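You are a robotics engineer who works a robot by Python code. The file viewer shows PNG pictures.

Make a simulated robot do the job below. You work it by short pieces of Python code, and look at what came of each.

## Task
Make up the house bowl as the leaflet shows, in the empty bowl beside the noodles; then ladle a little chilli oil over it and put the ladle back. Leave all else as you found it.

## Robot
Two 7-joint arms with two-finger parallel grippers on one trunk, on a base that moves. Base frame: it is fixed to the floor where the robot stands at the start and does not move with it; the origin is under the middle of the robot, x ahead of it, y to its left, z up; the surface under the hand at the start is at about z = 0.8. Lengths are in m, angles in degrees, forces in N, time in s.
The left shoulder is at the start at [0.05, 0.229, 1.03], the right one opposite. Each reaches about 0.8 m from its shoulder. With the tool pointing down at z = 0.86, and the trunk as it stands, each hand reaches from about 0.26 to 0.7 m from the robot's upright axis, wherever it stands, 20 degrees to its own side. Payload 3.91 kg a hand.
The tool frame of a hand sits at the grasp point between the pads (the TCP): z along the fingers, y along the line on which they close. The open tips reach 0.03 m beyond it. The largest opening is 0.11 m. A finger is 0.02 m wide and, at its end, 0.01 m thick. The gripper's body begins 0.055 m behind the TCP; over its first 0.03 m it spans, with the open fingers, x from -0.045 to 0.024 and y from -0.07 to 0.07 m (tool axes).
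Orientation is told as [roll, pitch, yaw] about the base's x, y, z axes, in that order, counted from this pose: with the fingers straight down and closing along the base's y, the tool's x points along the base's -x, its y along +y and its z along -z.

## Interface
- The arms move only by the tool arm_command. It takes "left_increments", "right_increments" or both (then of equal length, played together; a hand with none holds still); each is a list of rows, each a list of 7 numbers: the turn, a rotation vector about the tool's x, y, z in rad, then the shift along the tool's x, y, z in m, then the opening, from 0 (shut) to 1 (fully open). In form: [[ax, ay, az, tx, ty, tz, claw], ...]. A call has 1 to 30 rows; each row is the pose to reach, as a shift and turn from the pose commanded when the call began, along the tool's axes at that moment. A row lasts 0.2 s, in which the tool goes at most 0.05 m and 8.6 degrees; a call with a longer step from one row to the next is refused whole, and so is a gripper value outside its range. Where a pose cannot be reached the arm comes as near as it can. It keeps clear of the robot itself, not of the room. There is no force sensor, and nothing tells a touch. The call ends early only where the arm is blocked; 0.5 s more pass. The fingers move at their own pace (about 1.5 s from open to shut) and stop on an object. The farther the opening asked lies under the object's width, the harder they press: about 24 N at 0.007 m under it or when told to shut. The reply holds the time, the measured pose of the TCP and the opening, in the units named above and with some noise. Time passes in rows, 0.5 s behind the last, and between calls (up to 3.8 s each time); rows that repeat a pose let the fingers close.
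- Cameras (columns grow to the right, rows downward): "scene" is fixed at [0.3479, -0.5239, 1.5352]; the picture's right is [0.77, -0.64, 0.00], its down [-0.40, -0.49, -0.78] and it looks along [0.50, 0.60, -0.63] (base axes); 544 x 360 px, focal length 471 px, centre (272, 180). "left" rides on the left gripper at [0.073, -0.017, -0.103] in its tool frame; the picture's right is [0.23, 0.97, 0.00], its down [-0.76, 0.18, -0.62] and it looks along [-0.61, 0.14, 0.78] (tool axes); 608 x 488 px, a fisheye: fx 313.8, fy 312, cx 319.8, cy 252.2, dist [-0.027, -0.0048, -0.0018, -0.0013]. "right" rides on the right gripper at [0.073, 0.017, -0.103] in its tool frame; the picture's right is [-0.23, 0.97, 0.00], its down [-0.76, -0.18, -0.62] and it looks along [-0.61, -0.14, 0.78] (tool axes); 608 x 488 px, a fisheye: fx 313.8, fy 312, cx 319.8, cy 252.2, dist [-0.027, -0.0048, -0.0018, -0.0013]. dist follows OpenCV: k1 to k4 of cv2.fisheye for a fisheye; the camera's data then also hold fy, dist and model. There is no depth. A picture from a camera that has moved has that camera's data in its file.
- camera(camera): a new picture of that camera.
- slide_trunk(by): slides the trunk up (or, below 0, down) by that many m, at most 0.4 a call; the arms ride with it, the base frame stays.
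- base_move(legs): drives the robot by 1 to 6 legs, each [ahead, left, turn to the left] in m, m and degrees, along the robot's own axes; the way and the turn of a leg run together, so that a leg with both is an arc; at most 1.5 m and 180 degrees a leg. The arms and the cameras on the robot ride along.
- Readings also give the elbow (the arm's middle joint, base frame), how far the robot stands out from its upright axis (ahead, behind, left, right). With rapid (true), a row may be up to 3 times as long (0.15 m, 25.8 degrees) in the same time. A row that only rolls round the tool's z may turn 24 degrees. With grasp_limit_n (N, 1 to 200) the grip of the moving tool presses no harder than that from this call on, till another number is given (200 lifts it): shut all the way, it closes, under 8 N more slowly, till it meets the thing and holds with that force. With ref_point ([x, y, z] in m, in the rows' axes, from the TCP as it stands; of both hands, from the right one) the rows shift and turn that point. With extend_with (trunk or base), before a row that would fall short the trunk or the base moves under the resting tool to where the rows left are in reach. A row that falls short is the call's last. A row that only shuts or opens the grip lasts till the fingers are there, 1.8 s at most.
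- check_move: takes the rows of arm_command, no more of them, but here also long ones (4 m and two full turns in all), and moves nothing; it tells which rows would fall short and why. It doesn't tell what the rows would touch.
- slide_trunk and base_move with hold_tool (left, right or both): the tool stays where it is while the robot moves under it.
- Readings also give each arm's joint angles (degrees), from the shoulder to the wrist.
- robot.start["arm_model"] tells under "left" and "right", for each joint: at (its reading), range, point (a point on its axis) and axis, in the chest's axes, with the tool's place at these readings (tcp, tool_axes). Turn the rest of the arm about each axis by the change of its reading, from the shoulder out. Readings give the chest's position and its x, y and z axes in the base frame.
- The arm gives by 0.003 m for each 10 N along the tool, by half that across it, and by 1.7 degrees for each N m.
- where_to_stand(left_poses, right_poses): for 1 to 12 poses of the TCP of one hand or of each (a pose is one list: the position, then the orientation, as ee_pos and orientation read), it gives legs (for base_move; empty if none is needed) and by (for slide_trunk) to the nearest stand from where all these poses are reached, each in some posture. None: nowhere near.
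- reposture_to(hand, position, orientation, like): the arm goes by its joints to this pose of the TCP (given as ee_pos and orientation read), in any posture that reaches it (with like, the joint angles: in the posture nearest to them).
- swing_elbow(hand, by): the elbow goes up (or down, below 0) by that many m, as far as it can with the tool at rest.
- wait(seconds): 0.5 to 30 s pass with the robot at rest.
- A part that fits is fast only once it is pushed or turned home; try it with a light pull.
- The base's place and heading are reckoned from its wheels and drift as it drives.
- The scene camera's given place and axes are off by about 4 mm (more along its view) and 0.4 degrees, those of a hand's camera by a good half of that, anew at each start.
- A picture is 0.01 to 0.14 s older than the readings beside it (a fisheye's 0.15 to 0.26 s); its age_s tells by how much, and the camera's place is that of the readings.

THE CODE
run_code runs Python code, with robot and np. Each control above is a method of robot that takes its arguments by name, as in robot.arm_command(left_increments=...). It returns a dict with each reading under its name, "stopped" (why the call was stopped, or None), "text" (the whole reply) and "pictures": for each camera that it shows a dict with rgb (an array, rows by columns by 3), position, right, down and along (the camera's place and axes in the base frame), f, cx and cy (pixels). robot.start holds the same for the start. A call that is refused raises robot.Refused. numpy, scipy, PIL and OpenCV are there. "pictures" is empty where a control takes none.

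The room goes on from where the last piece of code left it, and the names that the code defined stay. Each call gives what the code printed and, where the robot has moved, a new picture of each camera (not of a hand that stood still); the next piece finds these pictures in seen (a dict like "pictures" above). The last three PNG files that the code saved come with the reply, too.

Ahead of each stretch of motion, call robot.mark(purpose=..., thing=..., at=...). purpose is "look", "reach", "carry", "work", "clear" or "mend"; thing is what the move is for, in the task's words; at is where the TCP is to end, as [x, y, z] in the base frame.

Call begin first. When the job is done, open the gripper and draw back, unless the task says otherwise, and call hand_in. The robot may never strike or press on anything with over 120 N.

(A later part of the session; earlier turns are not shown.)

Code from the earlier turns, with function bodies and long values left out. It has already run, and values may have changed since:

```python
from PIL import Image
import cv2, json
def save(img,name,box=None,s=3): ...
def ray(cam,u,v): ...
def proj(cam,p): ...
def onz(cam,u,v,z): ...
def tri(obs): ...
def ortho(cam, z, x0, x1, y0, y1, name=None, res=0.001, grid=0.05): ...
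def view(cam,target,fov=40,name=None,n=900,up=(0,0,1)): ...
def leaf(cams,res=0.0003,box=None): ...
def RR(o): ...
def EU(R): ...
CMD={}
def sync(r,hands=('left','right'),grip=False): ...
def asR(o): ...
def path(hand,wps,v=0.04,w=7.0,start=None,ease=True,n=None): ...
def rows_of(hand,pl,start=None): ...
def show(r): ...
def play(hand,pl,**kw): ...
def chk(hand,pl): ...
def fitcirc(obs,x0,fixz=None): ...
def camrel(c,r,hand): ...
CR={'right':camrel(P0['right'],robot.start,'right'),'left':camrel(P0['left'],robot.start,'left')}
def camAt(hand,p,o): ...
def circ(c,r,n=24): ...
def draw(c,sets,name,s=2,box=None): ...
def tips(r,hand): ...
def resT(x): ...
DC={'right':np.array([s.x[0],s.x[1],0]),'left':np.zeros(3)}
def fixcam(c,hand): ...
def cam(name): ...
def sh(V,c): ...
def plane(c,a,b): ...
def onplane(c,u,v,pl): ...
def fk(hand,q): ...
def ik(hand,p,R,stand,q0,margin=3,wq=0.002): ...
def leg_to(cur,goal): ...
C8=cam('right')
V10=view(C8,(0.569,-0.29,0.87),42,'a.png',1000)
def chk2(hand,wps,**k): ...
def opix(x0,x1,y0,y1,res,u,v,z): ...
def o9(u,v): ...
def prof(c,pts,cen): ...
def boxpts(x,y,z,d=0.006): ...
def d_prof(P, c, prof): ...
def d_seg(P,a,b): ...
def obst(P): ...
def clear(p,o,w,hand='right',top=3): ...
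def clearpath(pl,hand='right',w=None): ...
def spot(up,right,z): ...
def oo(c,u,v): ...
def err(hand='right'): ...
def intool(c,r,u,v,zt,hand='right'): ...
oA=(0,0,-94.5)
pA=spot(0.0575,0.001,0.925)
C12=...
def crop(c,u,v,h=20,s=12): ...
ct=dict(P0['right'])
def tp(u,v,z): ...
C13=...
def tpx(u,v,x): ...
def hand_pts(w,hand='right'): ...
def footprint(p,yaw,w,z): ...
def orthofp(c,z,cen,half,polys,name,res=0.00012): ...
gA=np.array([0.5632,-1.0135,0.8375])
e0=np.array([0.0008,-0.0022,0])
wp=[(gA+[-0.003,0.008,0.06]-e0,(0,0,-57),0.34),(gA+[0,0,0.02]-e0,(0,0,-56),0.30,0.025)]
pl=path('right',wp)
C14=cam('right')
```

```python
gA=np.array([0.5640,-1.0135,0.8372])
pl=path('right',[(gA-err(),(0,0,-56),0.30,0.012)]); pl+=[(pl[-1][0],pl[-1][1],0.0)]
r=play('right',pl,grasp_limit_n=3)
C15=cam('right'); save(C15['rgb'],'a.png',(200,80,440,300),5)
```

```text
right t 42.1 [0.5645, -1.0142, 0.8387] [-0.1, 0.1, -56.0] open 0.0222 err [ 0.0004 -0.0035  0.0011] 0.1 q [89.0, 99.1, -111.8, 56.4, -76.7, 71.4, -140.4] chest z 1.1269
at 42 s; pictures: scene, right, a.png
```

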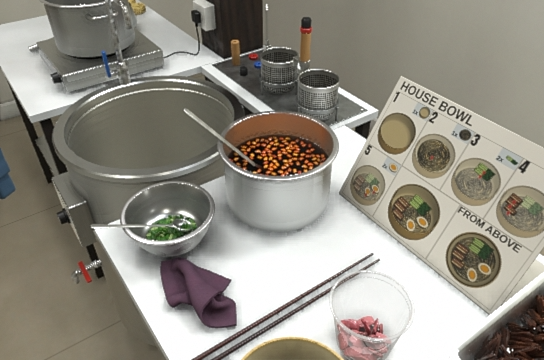

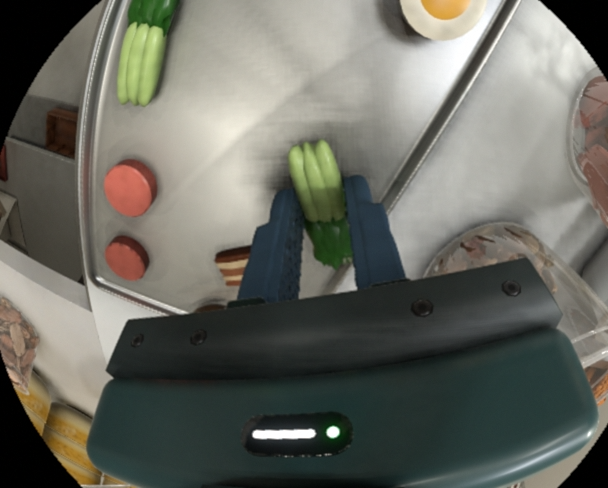

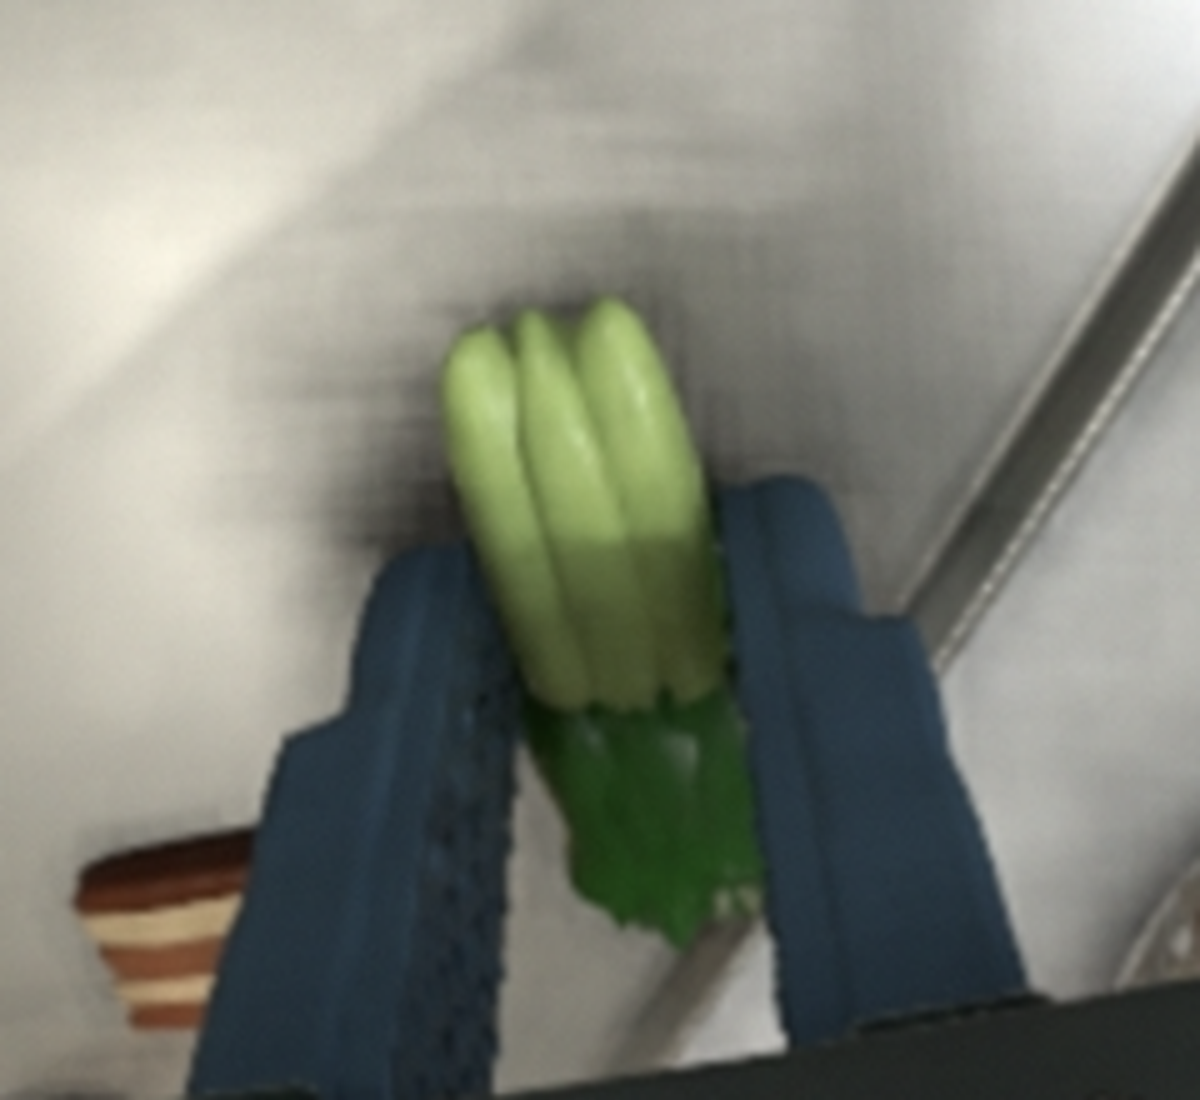

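```python
GA=dict(p=np.array(r['right_ee_pos']),o=r['right_orientation'])
p=CMD['right'][0]
robot.mark(purpose='carry',thing='first green',at=[*map(float,pA[:2]),0.876])
r=play('right',path('right',[(p+[0,0,0.025],None,0,0.01)]))
C16=cam('right'); save(C16['rgb'],'a.png',(200,80,440,300),5)
```

```text
right t 43.2 [0.5649, -1.0138, 0.8639] [-0.1, 0.1, -56.0] open 0.0222 err [ 0.0008 -0.0031  0.0013] 0.1 q [88.6, 101.3, -104.0, 58.9, -81.6, 77.1, -138.9] chest z 1.1212
at 43 s; pictures: scene, right, a.png
```

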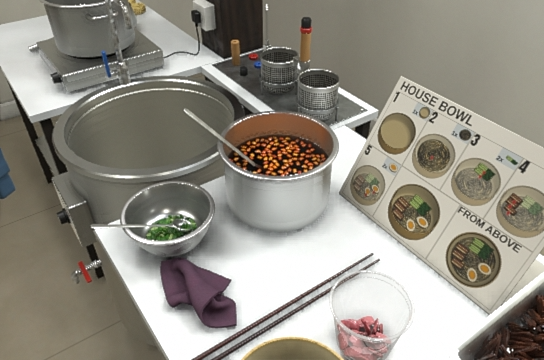

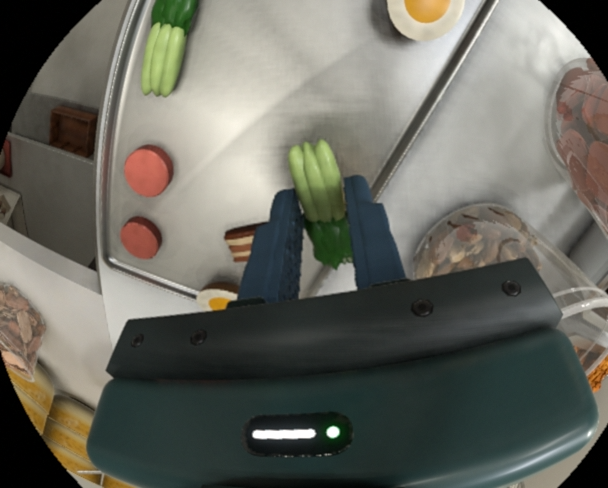

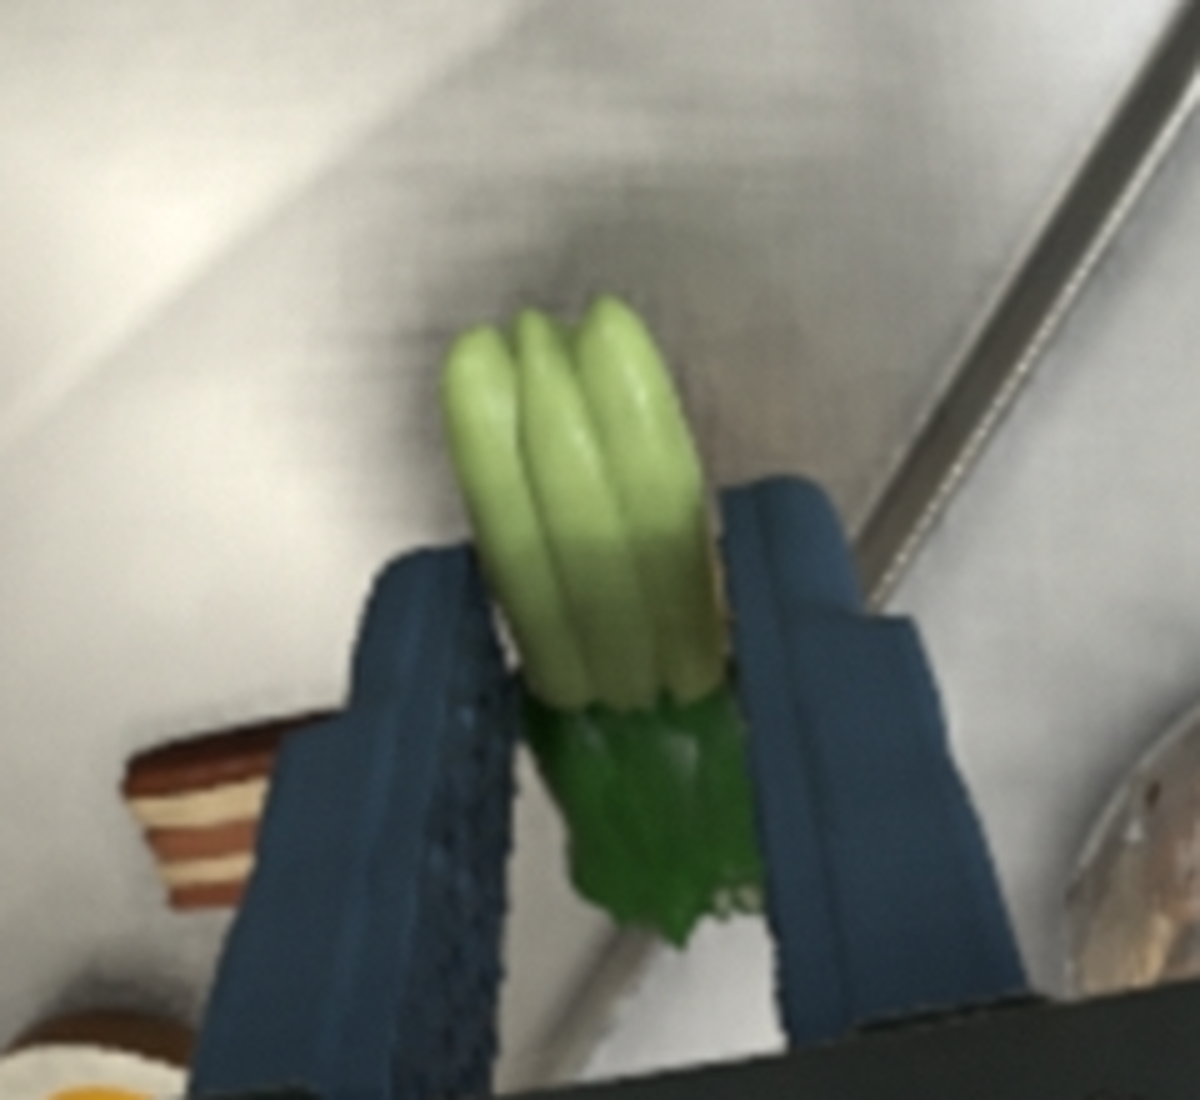

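```python
p=CMD['right'][0]
wp=[(p+[-0.003,0.008,0.05],None,0,0.025),((0.558,-0.94,0.985),(0,0,-65),0,0.03)]
r=play('right',path('right',wp))
C17=cam('right'); save(C17['rgb'],'a.png',(200,80,440,300),5)
```

```text
right t 45.1 [0.5583, -0.9414, 0.9859] [0.0, -0.3, -65.0] open 0.0222 err [ 0.0003 -0.0014  0.0009] 0.3 q [90.3, 106.3, -80.1, 79.2, -92.3, 99.9, -113.8] chest z 1.1208
at 45 s; pictures: scene, right, a.png
```

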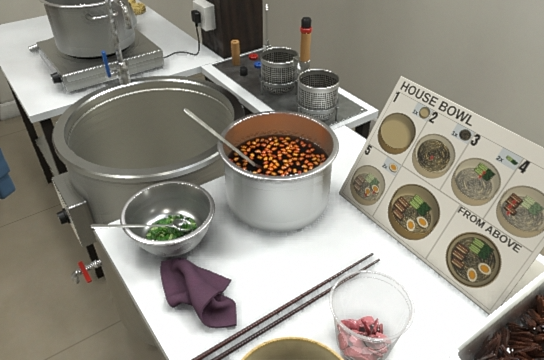

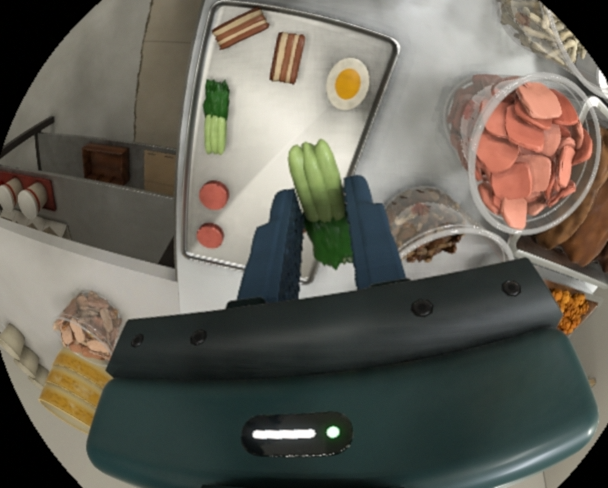

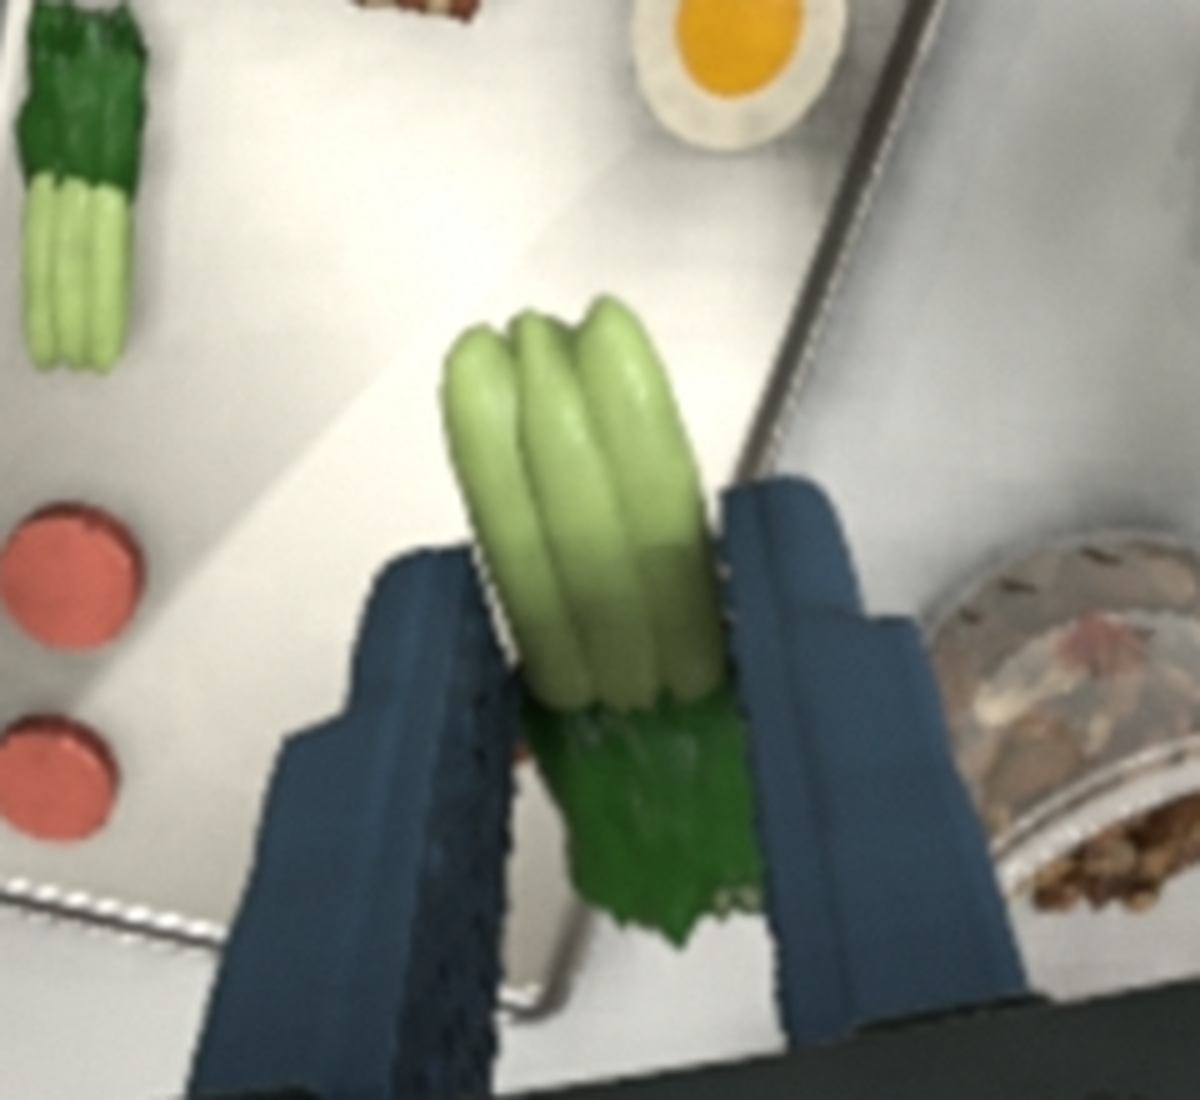

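```python
def refix(c,old):
    c=dict(c); Rc=np.stack([c['right'],c['down'],c['along']],1); Rt=np.stack([CR['right'][k] for k in ('right','down','along')],1)
    c['position']=c['position']+Rc@Rt.T@(DC['right']-old); return c
OLD=np.array([-0.00184593,-0.00221409,0])
def px(pts,s=2.5): return [((u+.5)/s-.5,(v+.5)/s-.5) for u,v in pts]
C12n=refix(C12,OLD); V10n=dict(V10); V10n['position']=refix(C8,OLD)['position']
rim12=px([(217,415),(244,275),(330,172),(450,112),(570,96),(700,118),(820,182),(920,300),(966,450),(955,560),(915,645),(240,550),(300,645),(400,730),(500,772)])
nest12=px([(353,410),(380,290),(460,207),(600,173),(720,200),(810,275),(850,380),(620,652),(500,625),(400,535)])
rim10=[(215,365),(300,268),(400,215),(510,201),(640,226),(750,297),(825,400),(850,510),(830,620),(765,715),(670,778),(510,808),(380,788),(285,728)]
nest10=[(262,540),(310,430),(400,366),(510,343),(620,373),(710,455),(750,560),(735,650)]
print(fitcirc([(C12n,rim12)],[.57,-.29,.88,.09],0.884),fitcirc([(C12n,rim12),(V10n,rim10)],[.57,-.29,.88,.09]))
print(fitcirc([(C12n,nest12)],[.57,-.29,.88,.09],0.834),fitcirc([(C12n,nest12),(V10n,nest10)],[.57,-.29,.83,.07]))
print(intool(C17,r,200+530/5,80+312/5,0.029),intool(C17,r,200+680/5,80+925/5,0.029))
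```

```text
(array([ 0.572 , -0.2882,  0.884 ,  0.0923]), 0.0005) (array([ 0.5713, -0.2884,  0.883 ,  0.093 ]), 0.0008)
(array([ 0.569 , -0.2915,  0.834 ,  0.0757]), 0.001) (array([ 0.5689, -0.2907,  0.835 ,  0.0753]), 0.001)
[ 0.0324 -0.0013  0.029 ] [-0.0394 -0.0028  0.029 ]
at 45 s; pictures: none, as the robot has not moved
```

```python
BOWL=np.array([0.5718,-0.2884,0.884]); NEST=np.array([0.569,-0.291,0.835])
eB=np.array([0.002,-0.0008,0.0005])
pA=spot(0.0575,-0.0025,0.887)
print(clear(spot(0.0575,-0.0025,0.874),oA,0.029))
wp=[((0.585,-0.72,1.005),(0,0,-80),0),((0.612,-0.42,0.985),(0,0,-92),0),(pA+[-0.003,-0.012,0.06]-eB,oA,0),(pA-eB,oA,0,0.022)]
pl=path('right',wp,v=0.042); print(len(pl),clearpath(pl,w=0.023))
if chk2('right',wp,v=0.042):
    r=play('right',pl); print(r['right_elbow'])
    C18=cam('right'); L4=cam('left')
    draw(C18,[circ(BOWL,.0925,72),circ(NEST,.0755,48),circ(NEST+[0,0,0.022],.015)],'a.png',2.5,(0,0,608,330))
    view(L4,(0.60,-0.29,0.86),24,'b.png',900)
```

```text
[(0.0017, 'finger', 'bowl'), (0.0134, 'finger', 'knob'), (0.0257, 'body', 'cup3')]
21 [(0.0073, ('finger', 'bowl'), 20), (0.0149, ('finger', 'knob'), 20), (0.0382, ('body', 'cup3'), 20), (0.0418, ('finger', 'cup3'), 20)]
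   every row is in reach
right t 49.6 [0.6283, -0.2925, 0.8866] [-0.2, 0.0, -94.4] open 0.0222 err [ 0.001  -0.0029  0.0001] 0.2 q [83.1, 17.6, -85.0, 52.4, -96.7, 88.4, -22.3] chest z 1.1218
[0.4727, -0.5532, 1.0893]
at 50 s; pictures: scene, right, a.png, b.png
```

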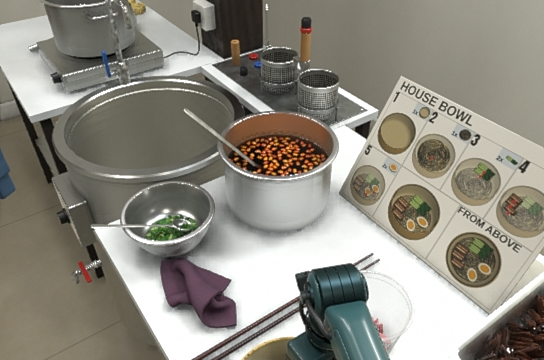

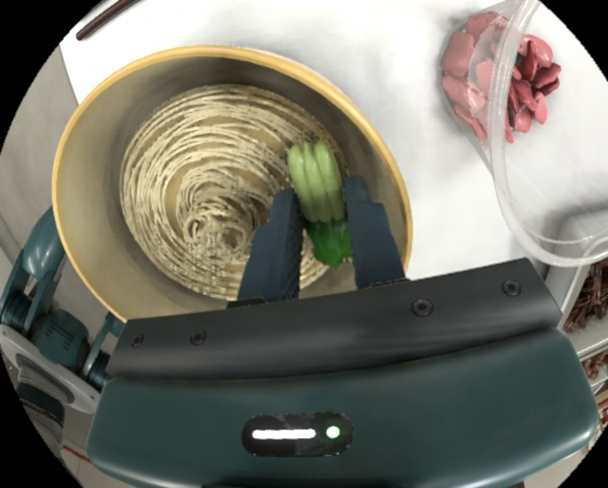

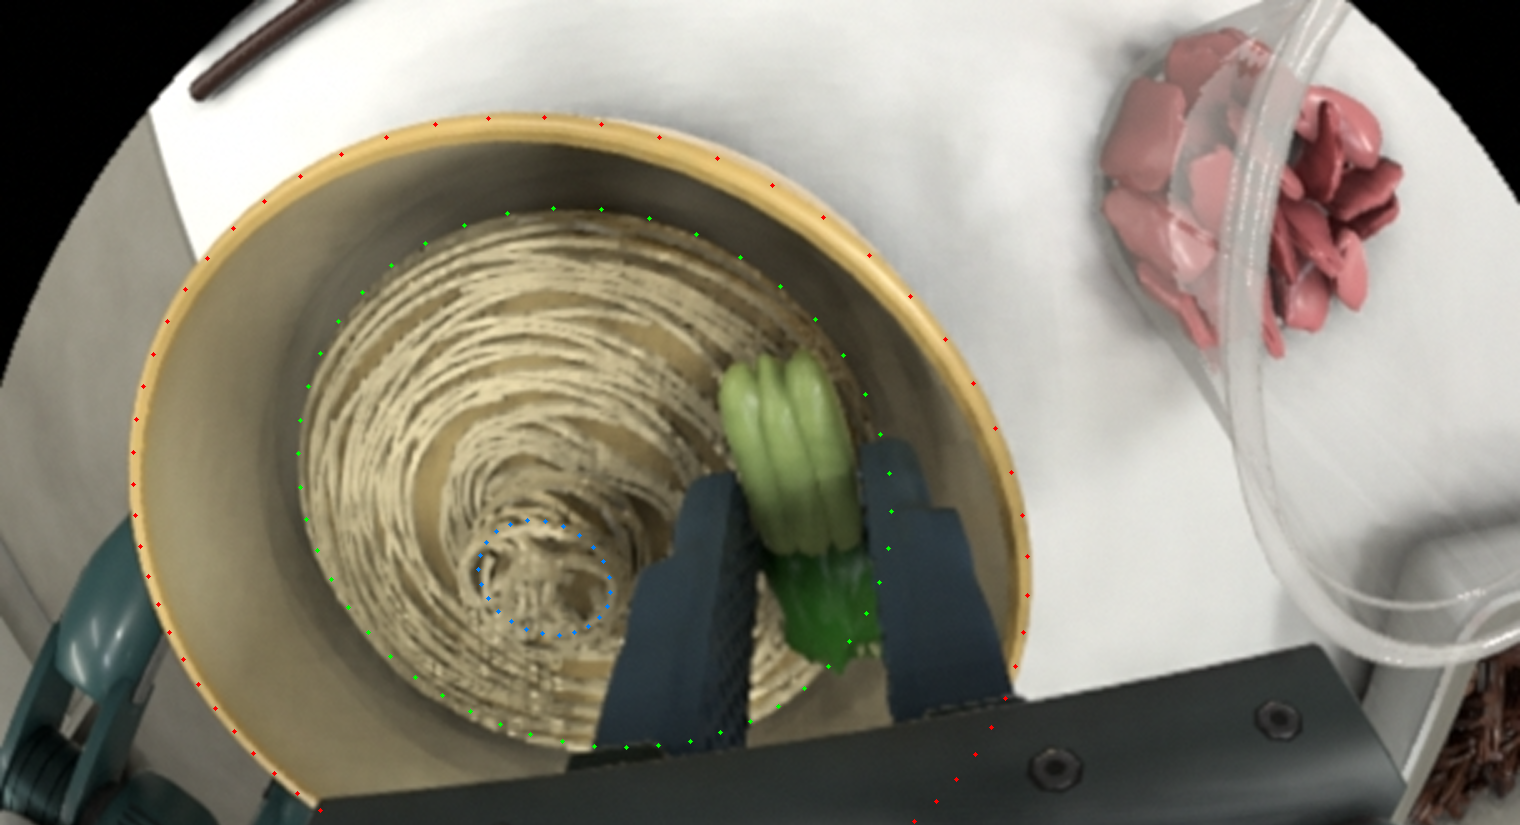

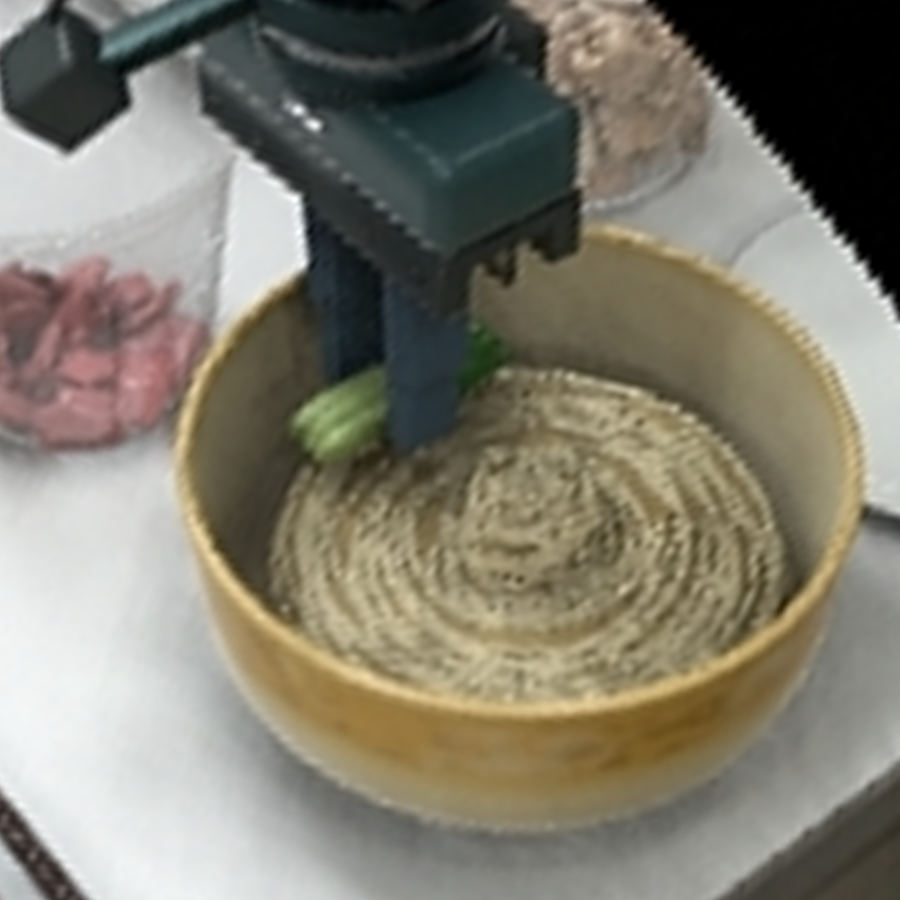

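```python
tg=spot(0.0575,-0.002,0.8728)-err()
pl=path('right',[(tg,oA,0,0.008)]); pl+=[(pl[-1][0],pl[-1][1],0.275)]
r=play('right',pl)
C19=cam('right'); save(C19['rgb'],'a.png',(100,40,440,320),4)
```

```text
right t 50.7 [0.6294, -0.2905, 0.8741] [-0.2, 0.0, -94.5] open 0.0293 err [ 0.0011 -0.0025  0.0014] 0.2 q [82.1, 16.7, -85.4, 50.7, -97.1, 87.1, -23.1] chest z 1.1218
at 51 s; pictures: scene, right, a.png
```

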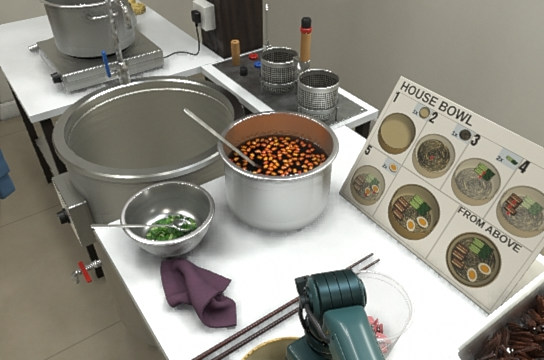

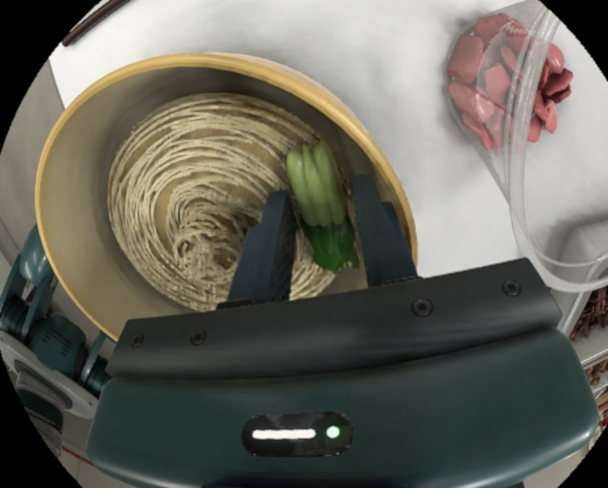

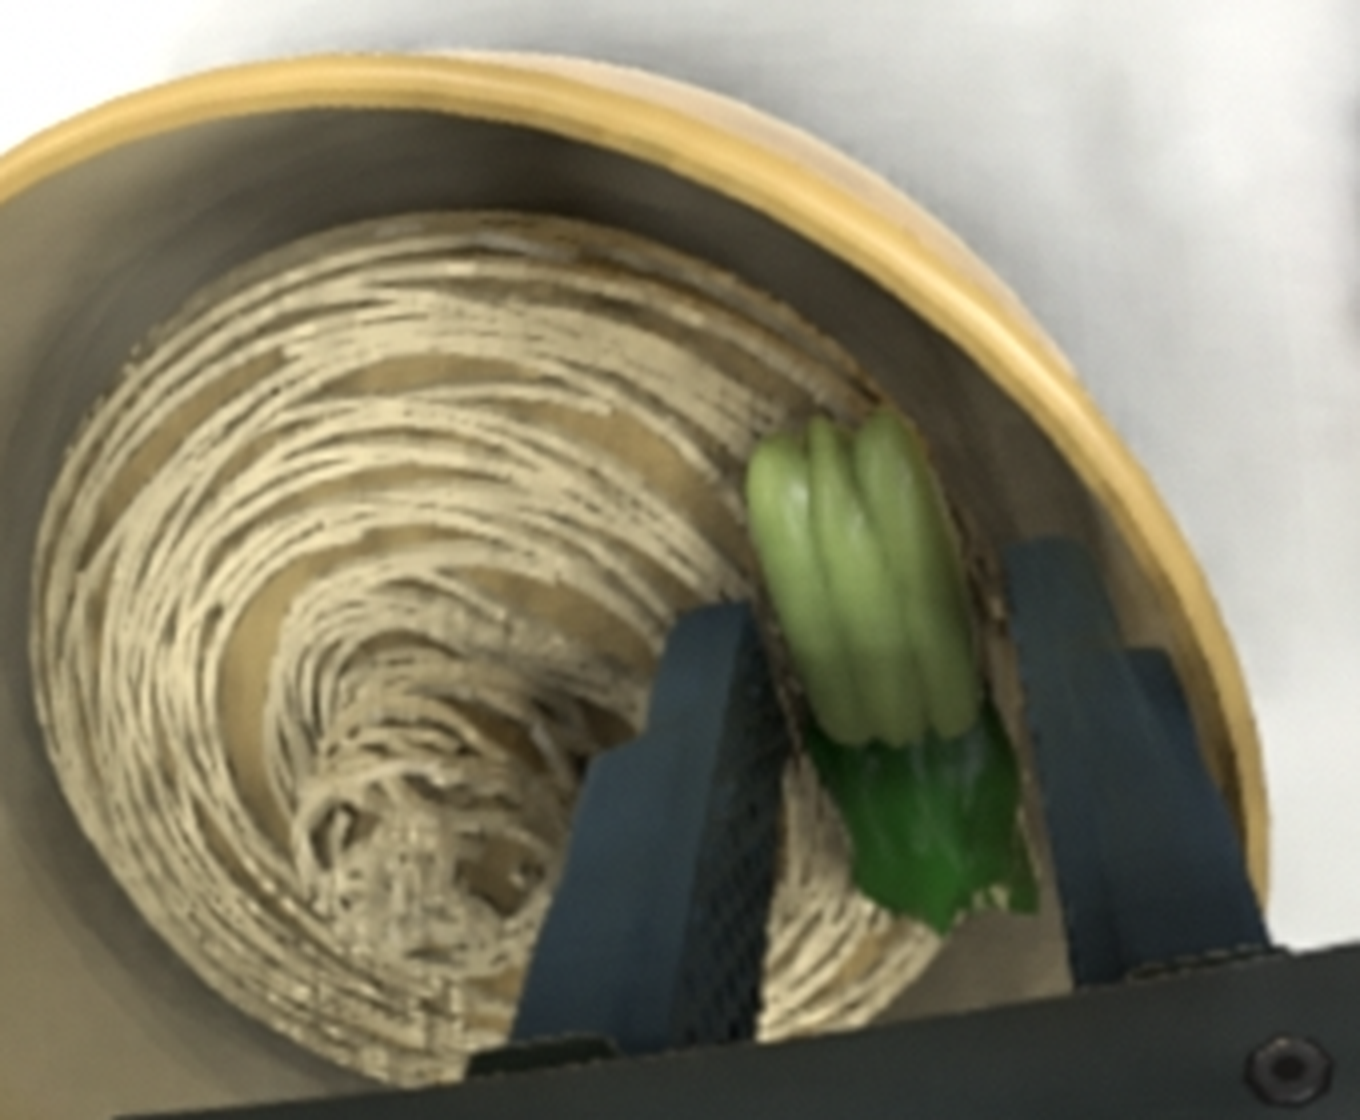

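```python
p=CMD['right'][0]
gB=np.array([0.459,-0.9565,0.837]); oB=(0,0,-177.7); eT=np.array([0.0005,-0.0025,0])
robot.mark(purpose='clear',thing='first green',at=[0.62,-0.33,0.97])
wp1=[(p+[-0.001,0,0.045],None,0.275,0.025)]
wp=wp1+[((0.612,-0.40,0.985),(0,0,-100),0.4),((0.585,-0.72,1.005),(0,0,-140),0.7),((0.48,-0.935,0.965),(0,0,-172),0.82),(gB+[0,0,0.03]-eT,oB,0.82,0.03)]
pl=path('right',wp,v=0.046); print(len(pl),clearpath(pl))
if chk2('right',wp,v=0.046):
    robot.mark(purpose='reach',thing='second green',at=list(map(float,gB)))
    r=play('right',pl); print(r['right_elbow'])
    C20=cam('right'); orthofp(C20,0.808,gB,0.075,footprint(gB,-177.7,0.09,0.808),'a.png',0.00015)
    L5=cam('left'); view(L5,(0.58,-0.29,0.85),24,'b.png',900)
```

```text
25 [(0.0023, ('finger', 'bowl'), 0), (0.0118, ('finger', 'knob'), 0), (0.0317, ('body', 'cup3'), 0), (0.0323, ('finger', 'pot'), 17)]
   every row is in reach
right t 56.2 [0.4599, -0.9559, 0.8672] [-0.1, -0.1, -177.5] open 0.0899 err [ 0.0014 -0.0019  0.0002] 0.2 q [84.8, 123.7, -99.8, 96.1, -88.5, 75.8, -2.1] chest z 1.1195
[0.1675, -0.9423, 1.13]
at 56 s; pictures: scene, right, a.png, b.png
```

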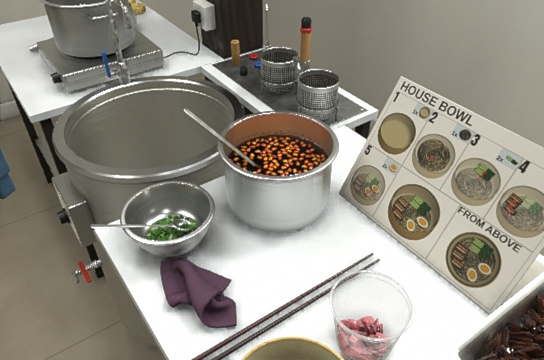

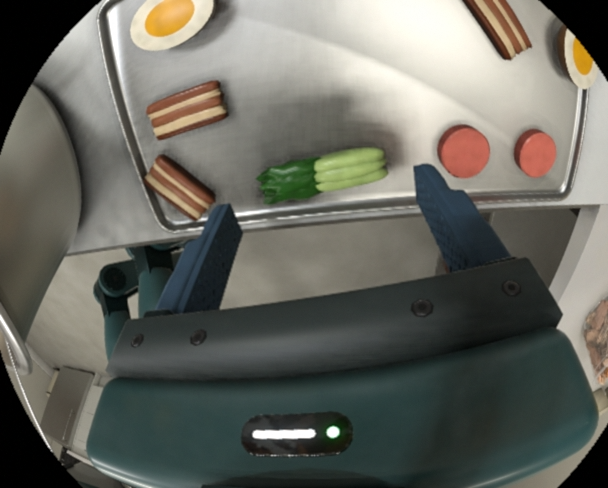

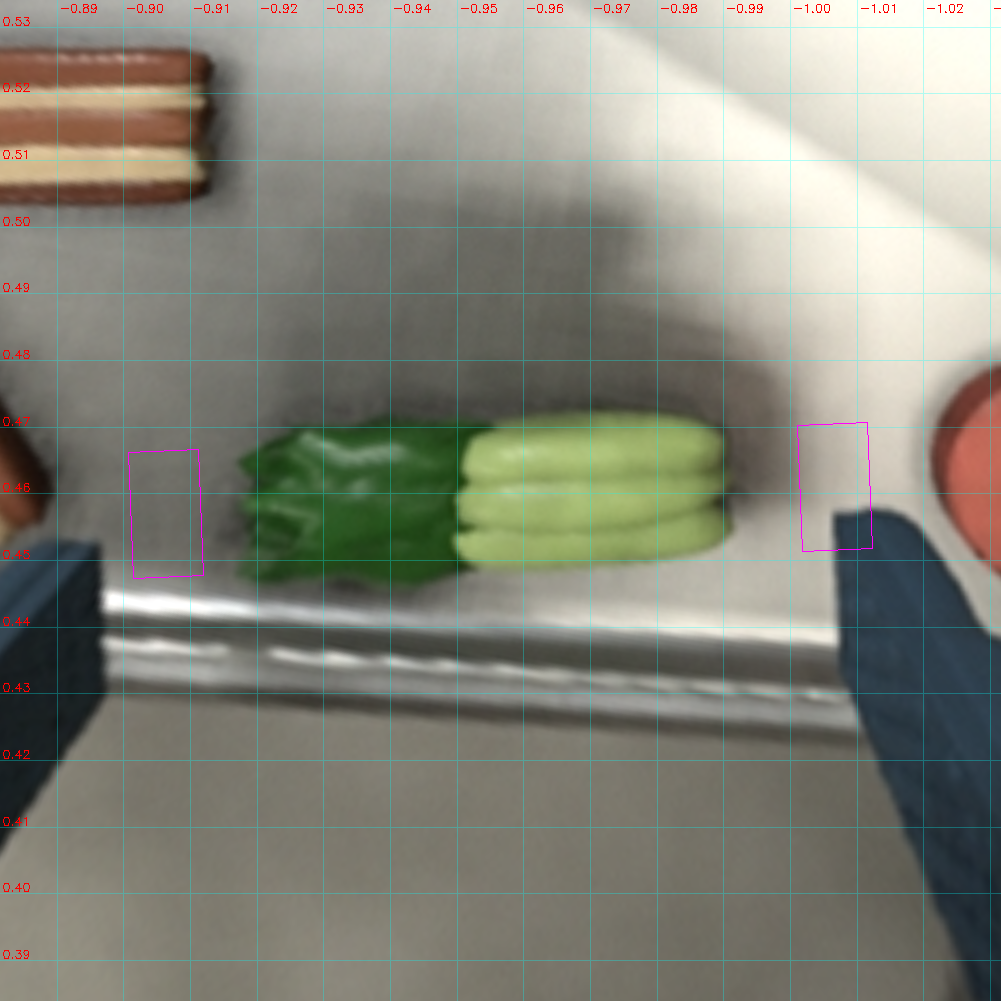

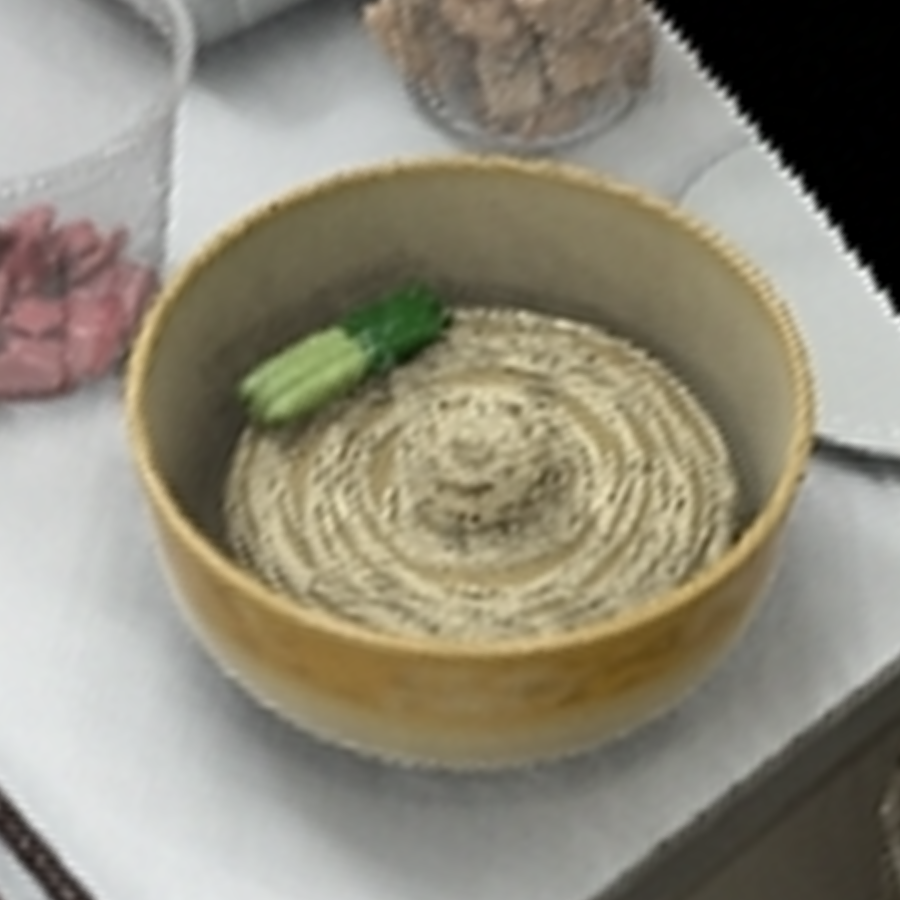

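```python
def grab(tg,o,g,F=3,v=0.014,hand='right',zb=-0.0008):
    t=np.array(tg)-err(hand)+[0,0,zb]
    pl=path(hand,[(t,o,g,v)]); pl+=[(pl[-1][0],pl[-1][1],0.0)]
    return play(hand,pl,grasp_limit_n=F)
r=grab((0.4595,-0.954,0.8372),oB,0.78)
GB=dict(p=np.array(r['right_ee_pos']),o=r['right_orientation'])
C21=cam('right'); save(C21['rgb'],'a.png',(180,100,480,300),4)
if r['right_opening']>0.06:
    p=CMD['right'][0]
    robot.mark(purpose='carry',thing='second green',at=[0.605,-0.292,0.873])
    wp=[(p+[0,0,0.03],None,0,0.015),((0.475,-0.945,0.93),(0,0,-170),0,0.03)]
    r=play('right',path('right',wp))
    C22=cam('right'); save(C22['rgb'],'b.png',(180,100,480,300),4)
```

```text
right t 59.2 [0.4581, -0.9541, 0.8365] [-0.1, -0.1, -177.5] open 0.0696 err [-0.     -0.002   0.0003] 0.2 q [84.7, 122.1, -105.2, 95.1, -88.7, 70.2, -1.7] chest z 1.1195
right t 60.8 [0.4757, -0.9479, 0.931] [0.0, 0.2, -170.1] open 0.0697 err [ 0.0007 -0.0029  0.001 ] 0.2 q [82.2, 122.8, -86.5, 96.3, -86.1, 86.2, -7.9] chest z 1.1171
at 61 s; pictures: scene, right, a.png, b.png
```

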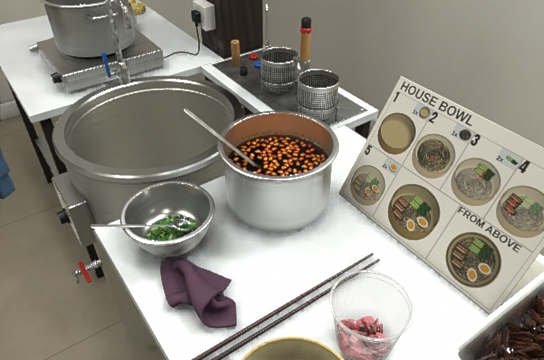

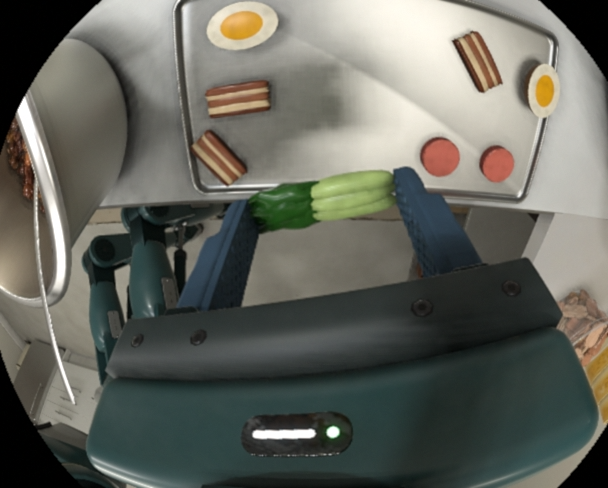

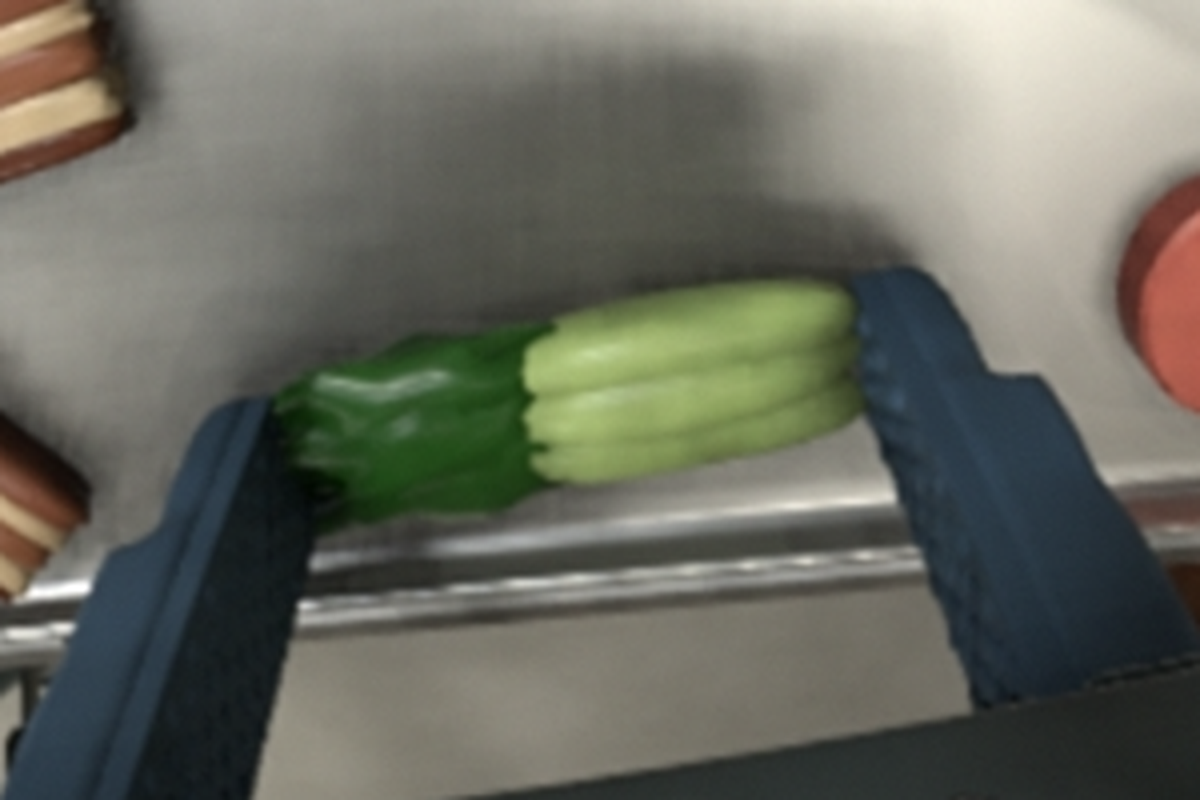

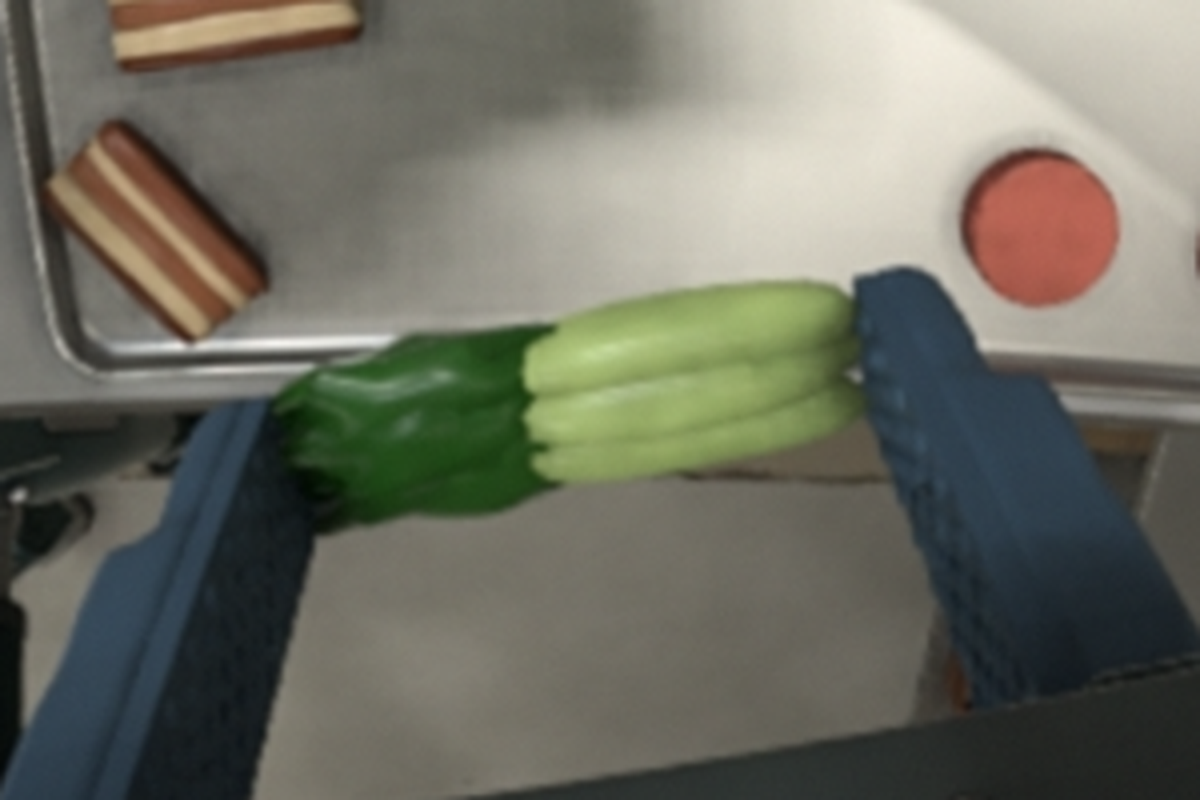

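```python
oB2=(0,0,-4.5); eB=np.array([0.001,-0.0025,0.0005])
pB=spot(0.0343,0.001,0.897)
wp=[((0.51,-0.89,0.985),(0,0,-152),0),((0.575,-0.70,1.005),(0,0,-105),0),((0.60,-0.42,0.985),(0,0,-35),0),(pB+[0,-0.012,0.05]-eB,(0,0,-8),0),(pB-eB,oB2,0,0.022)]
pl=path('right',wp,v=0.044,w=7.8); print(len(pl),clearpath(pl,w=0.07))
if chk2('right',wp,v=0.044,w=7.8):
    r=play('right',pl); print(r['right_elbow'])
    C23=cam('right')
    orthofp(C23,0.846,BOWL,0.1,footprint(spot(0.0343,0.001,0),-4.5,0.078,0.846),'a.png',0.0002)
    L6=cam('left'); view(L6,(0.58,-0.29,0.85),24,'b.png',900)
```

```text
25 [(0.021, ('finger', 'knob'), 24), (0.0247, ('finger', 'bowl'), 24), (0.0347, ('finger', 'pot'), 3), (0.0629, ('finger', 'cup4'), 15)]
   every row is in reach
right t 66.3 [0.6059, -0.2918, 0.897] [0.2, 0.0, -4.4] open 0.0697 err [ 0.001  -0.0022  0.0005] 0.2 q [81.3, 20.1, -80.1, 61.3, -100.4, 92.0, -106.9] chest z 1.1207
[0.4787, -0.5648, 1.0777]
at 66 s; pictures: scene, right, a.png, b.png
```

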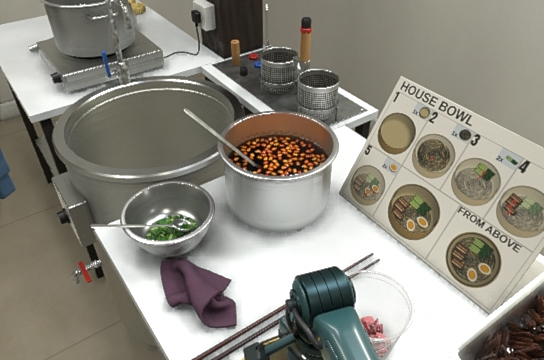

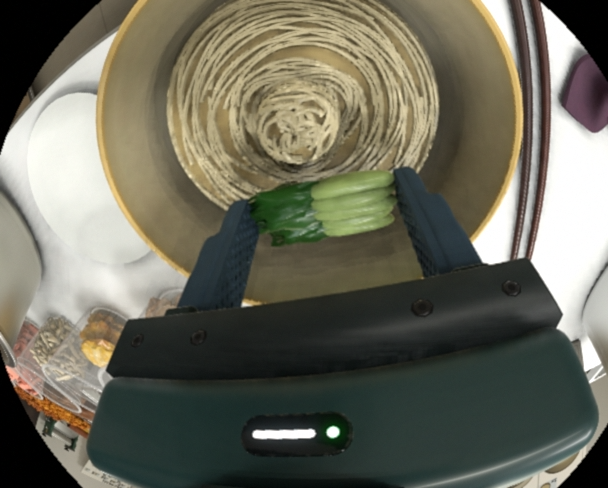

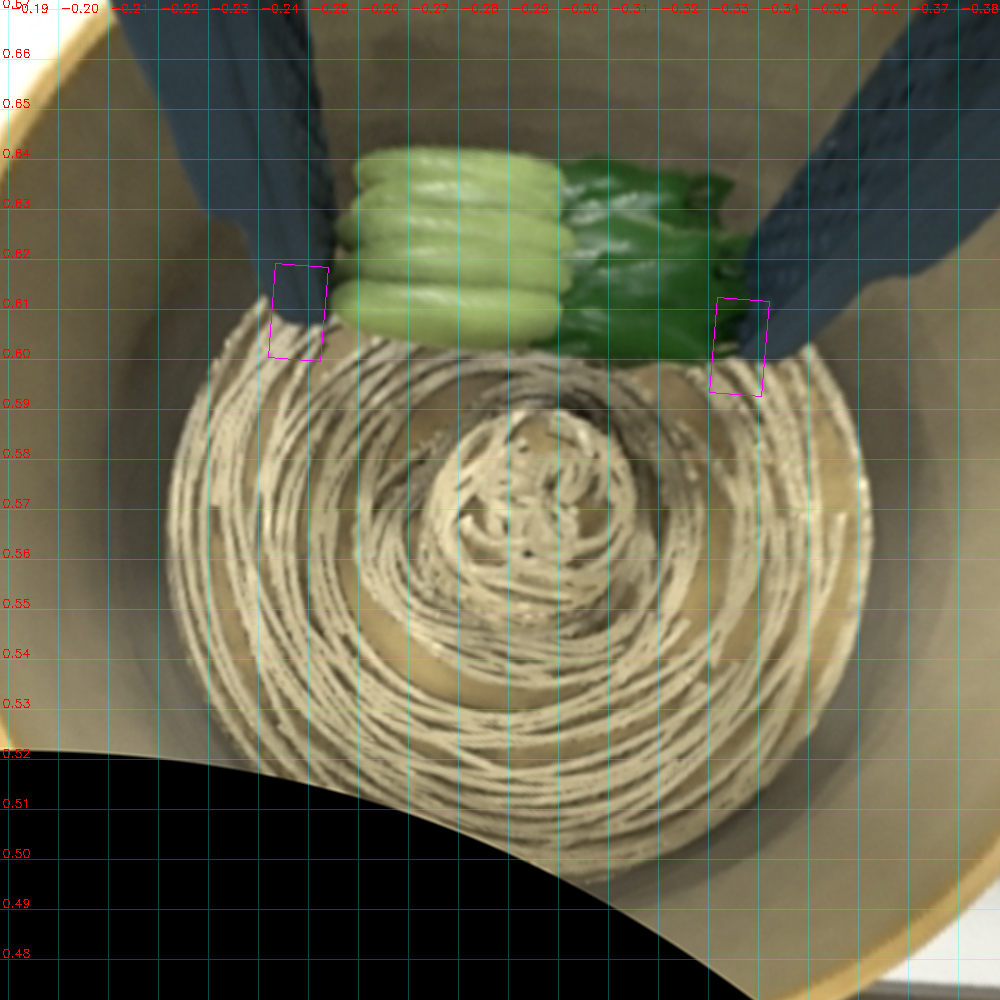

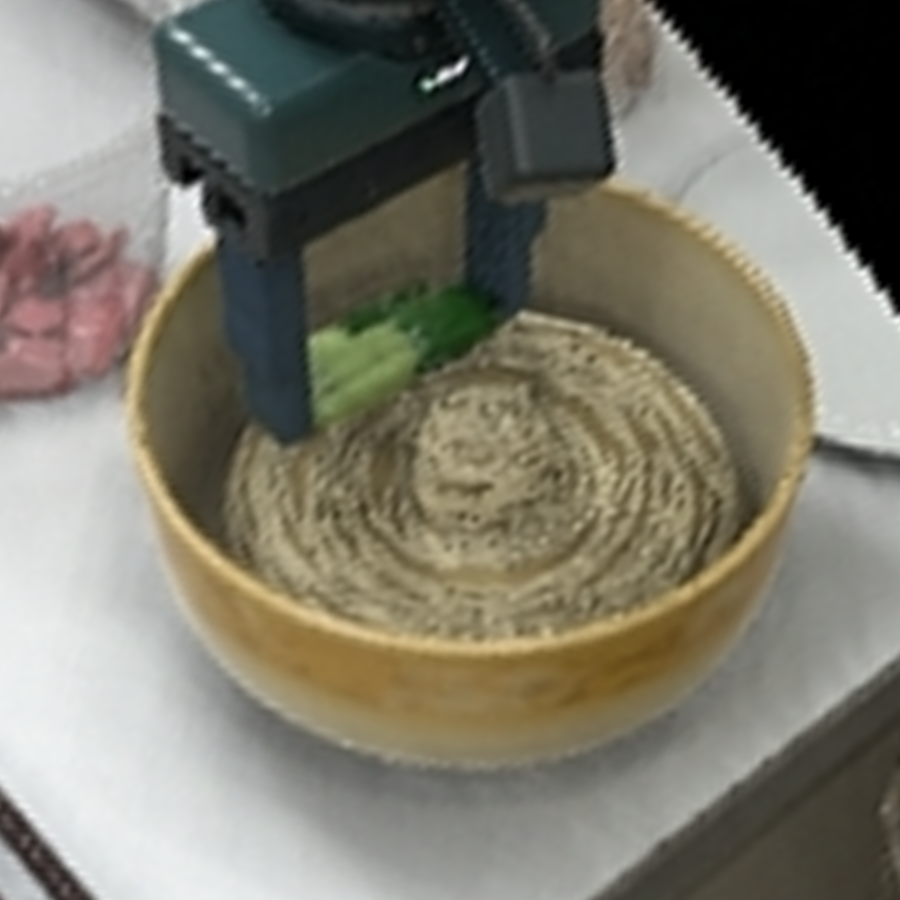

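```python
def put(tg,o,g,v=0.009,hand='right',zb=-0.0008):
    t=np.array(tg)-err(hand)+[0,0,zb]
    pl=path(hand,[(t,o,0,v)]); pl+=[(pl[-1][0],pl[-1][1],g)]
    return play(hand,pl)
r=put(np.array([0.6062,-0.2915,0.8728]),oB2,0.72)
C24=cam('right'); save(C24['rgb'],'a.png',(130,40,500,320),3.5)
ortho(C20,0.81,0.425,0.545,-0.93,-0.82,'b.png',res=0.00012,grid=0.01)
ortho(C13,0.81,0.425,0.545,-0.93,-0.82,'c.png',res=0.00012,grid=0.01);
```

```text
right t 67.8 [0.6056, -0.2917, 0.8738] [-0.1, 0.0, -4.4] open 0.0787 err [ 0.0004 -0.0024  0.0023] 0.1 q [79.5, 19.4, -81.0, 59.7, -101.3, 89.7, -107.6] chest z 1.1207
at 68 s; pictures: scene, right, a.png, b.png, c.png
```

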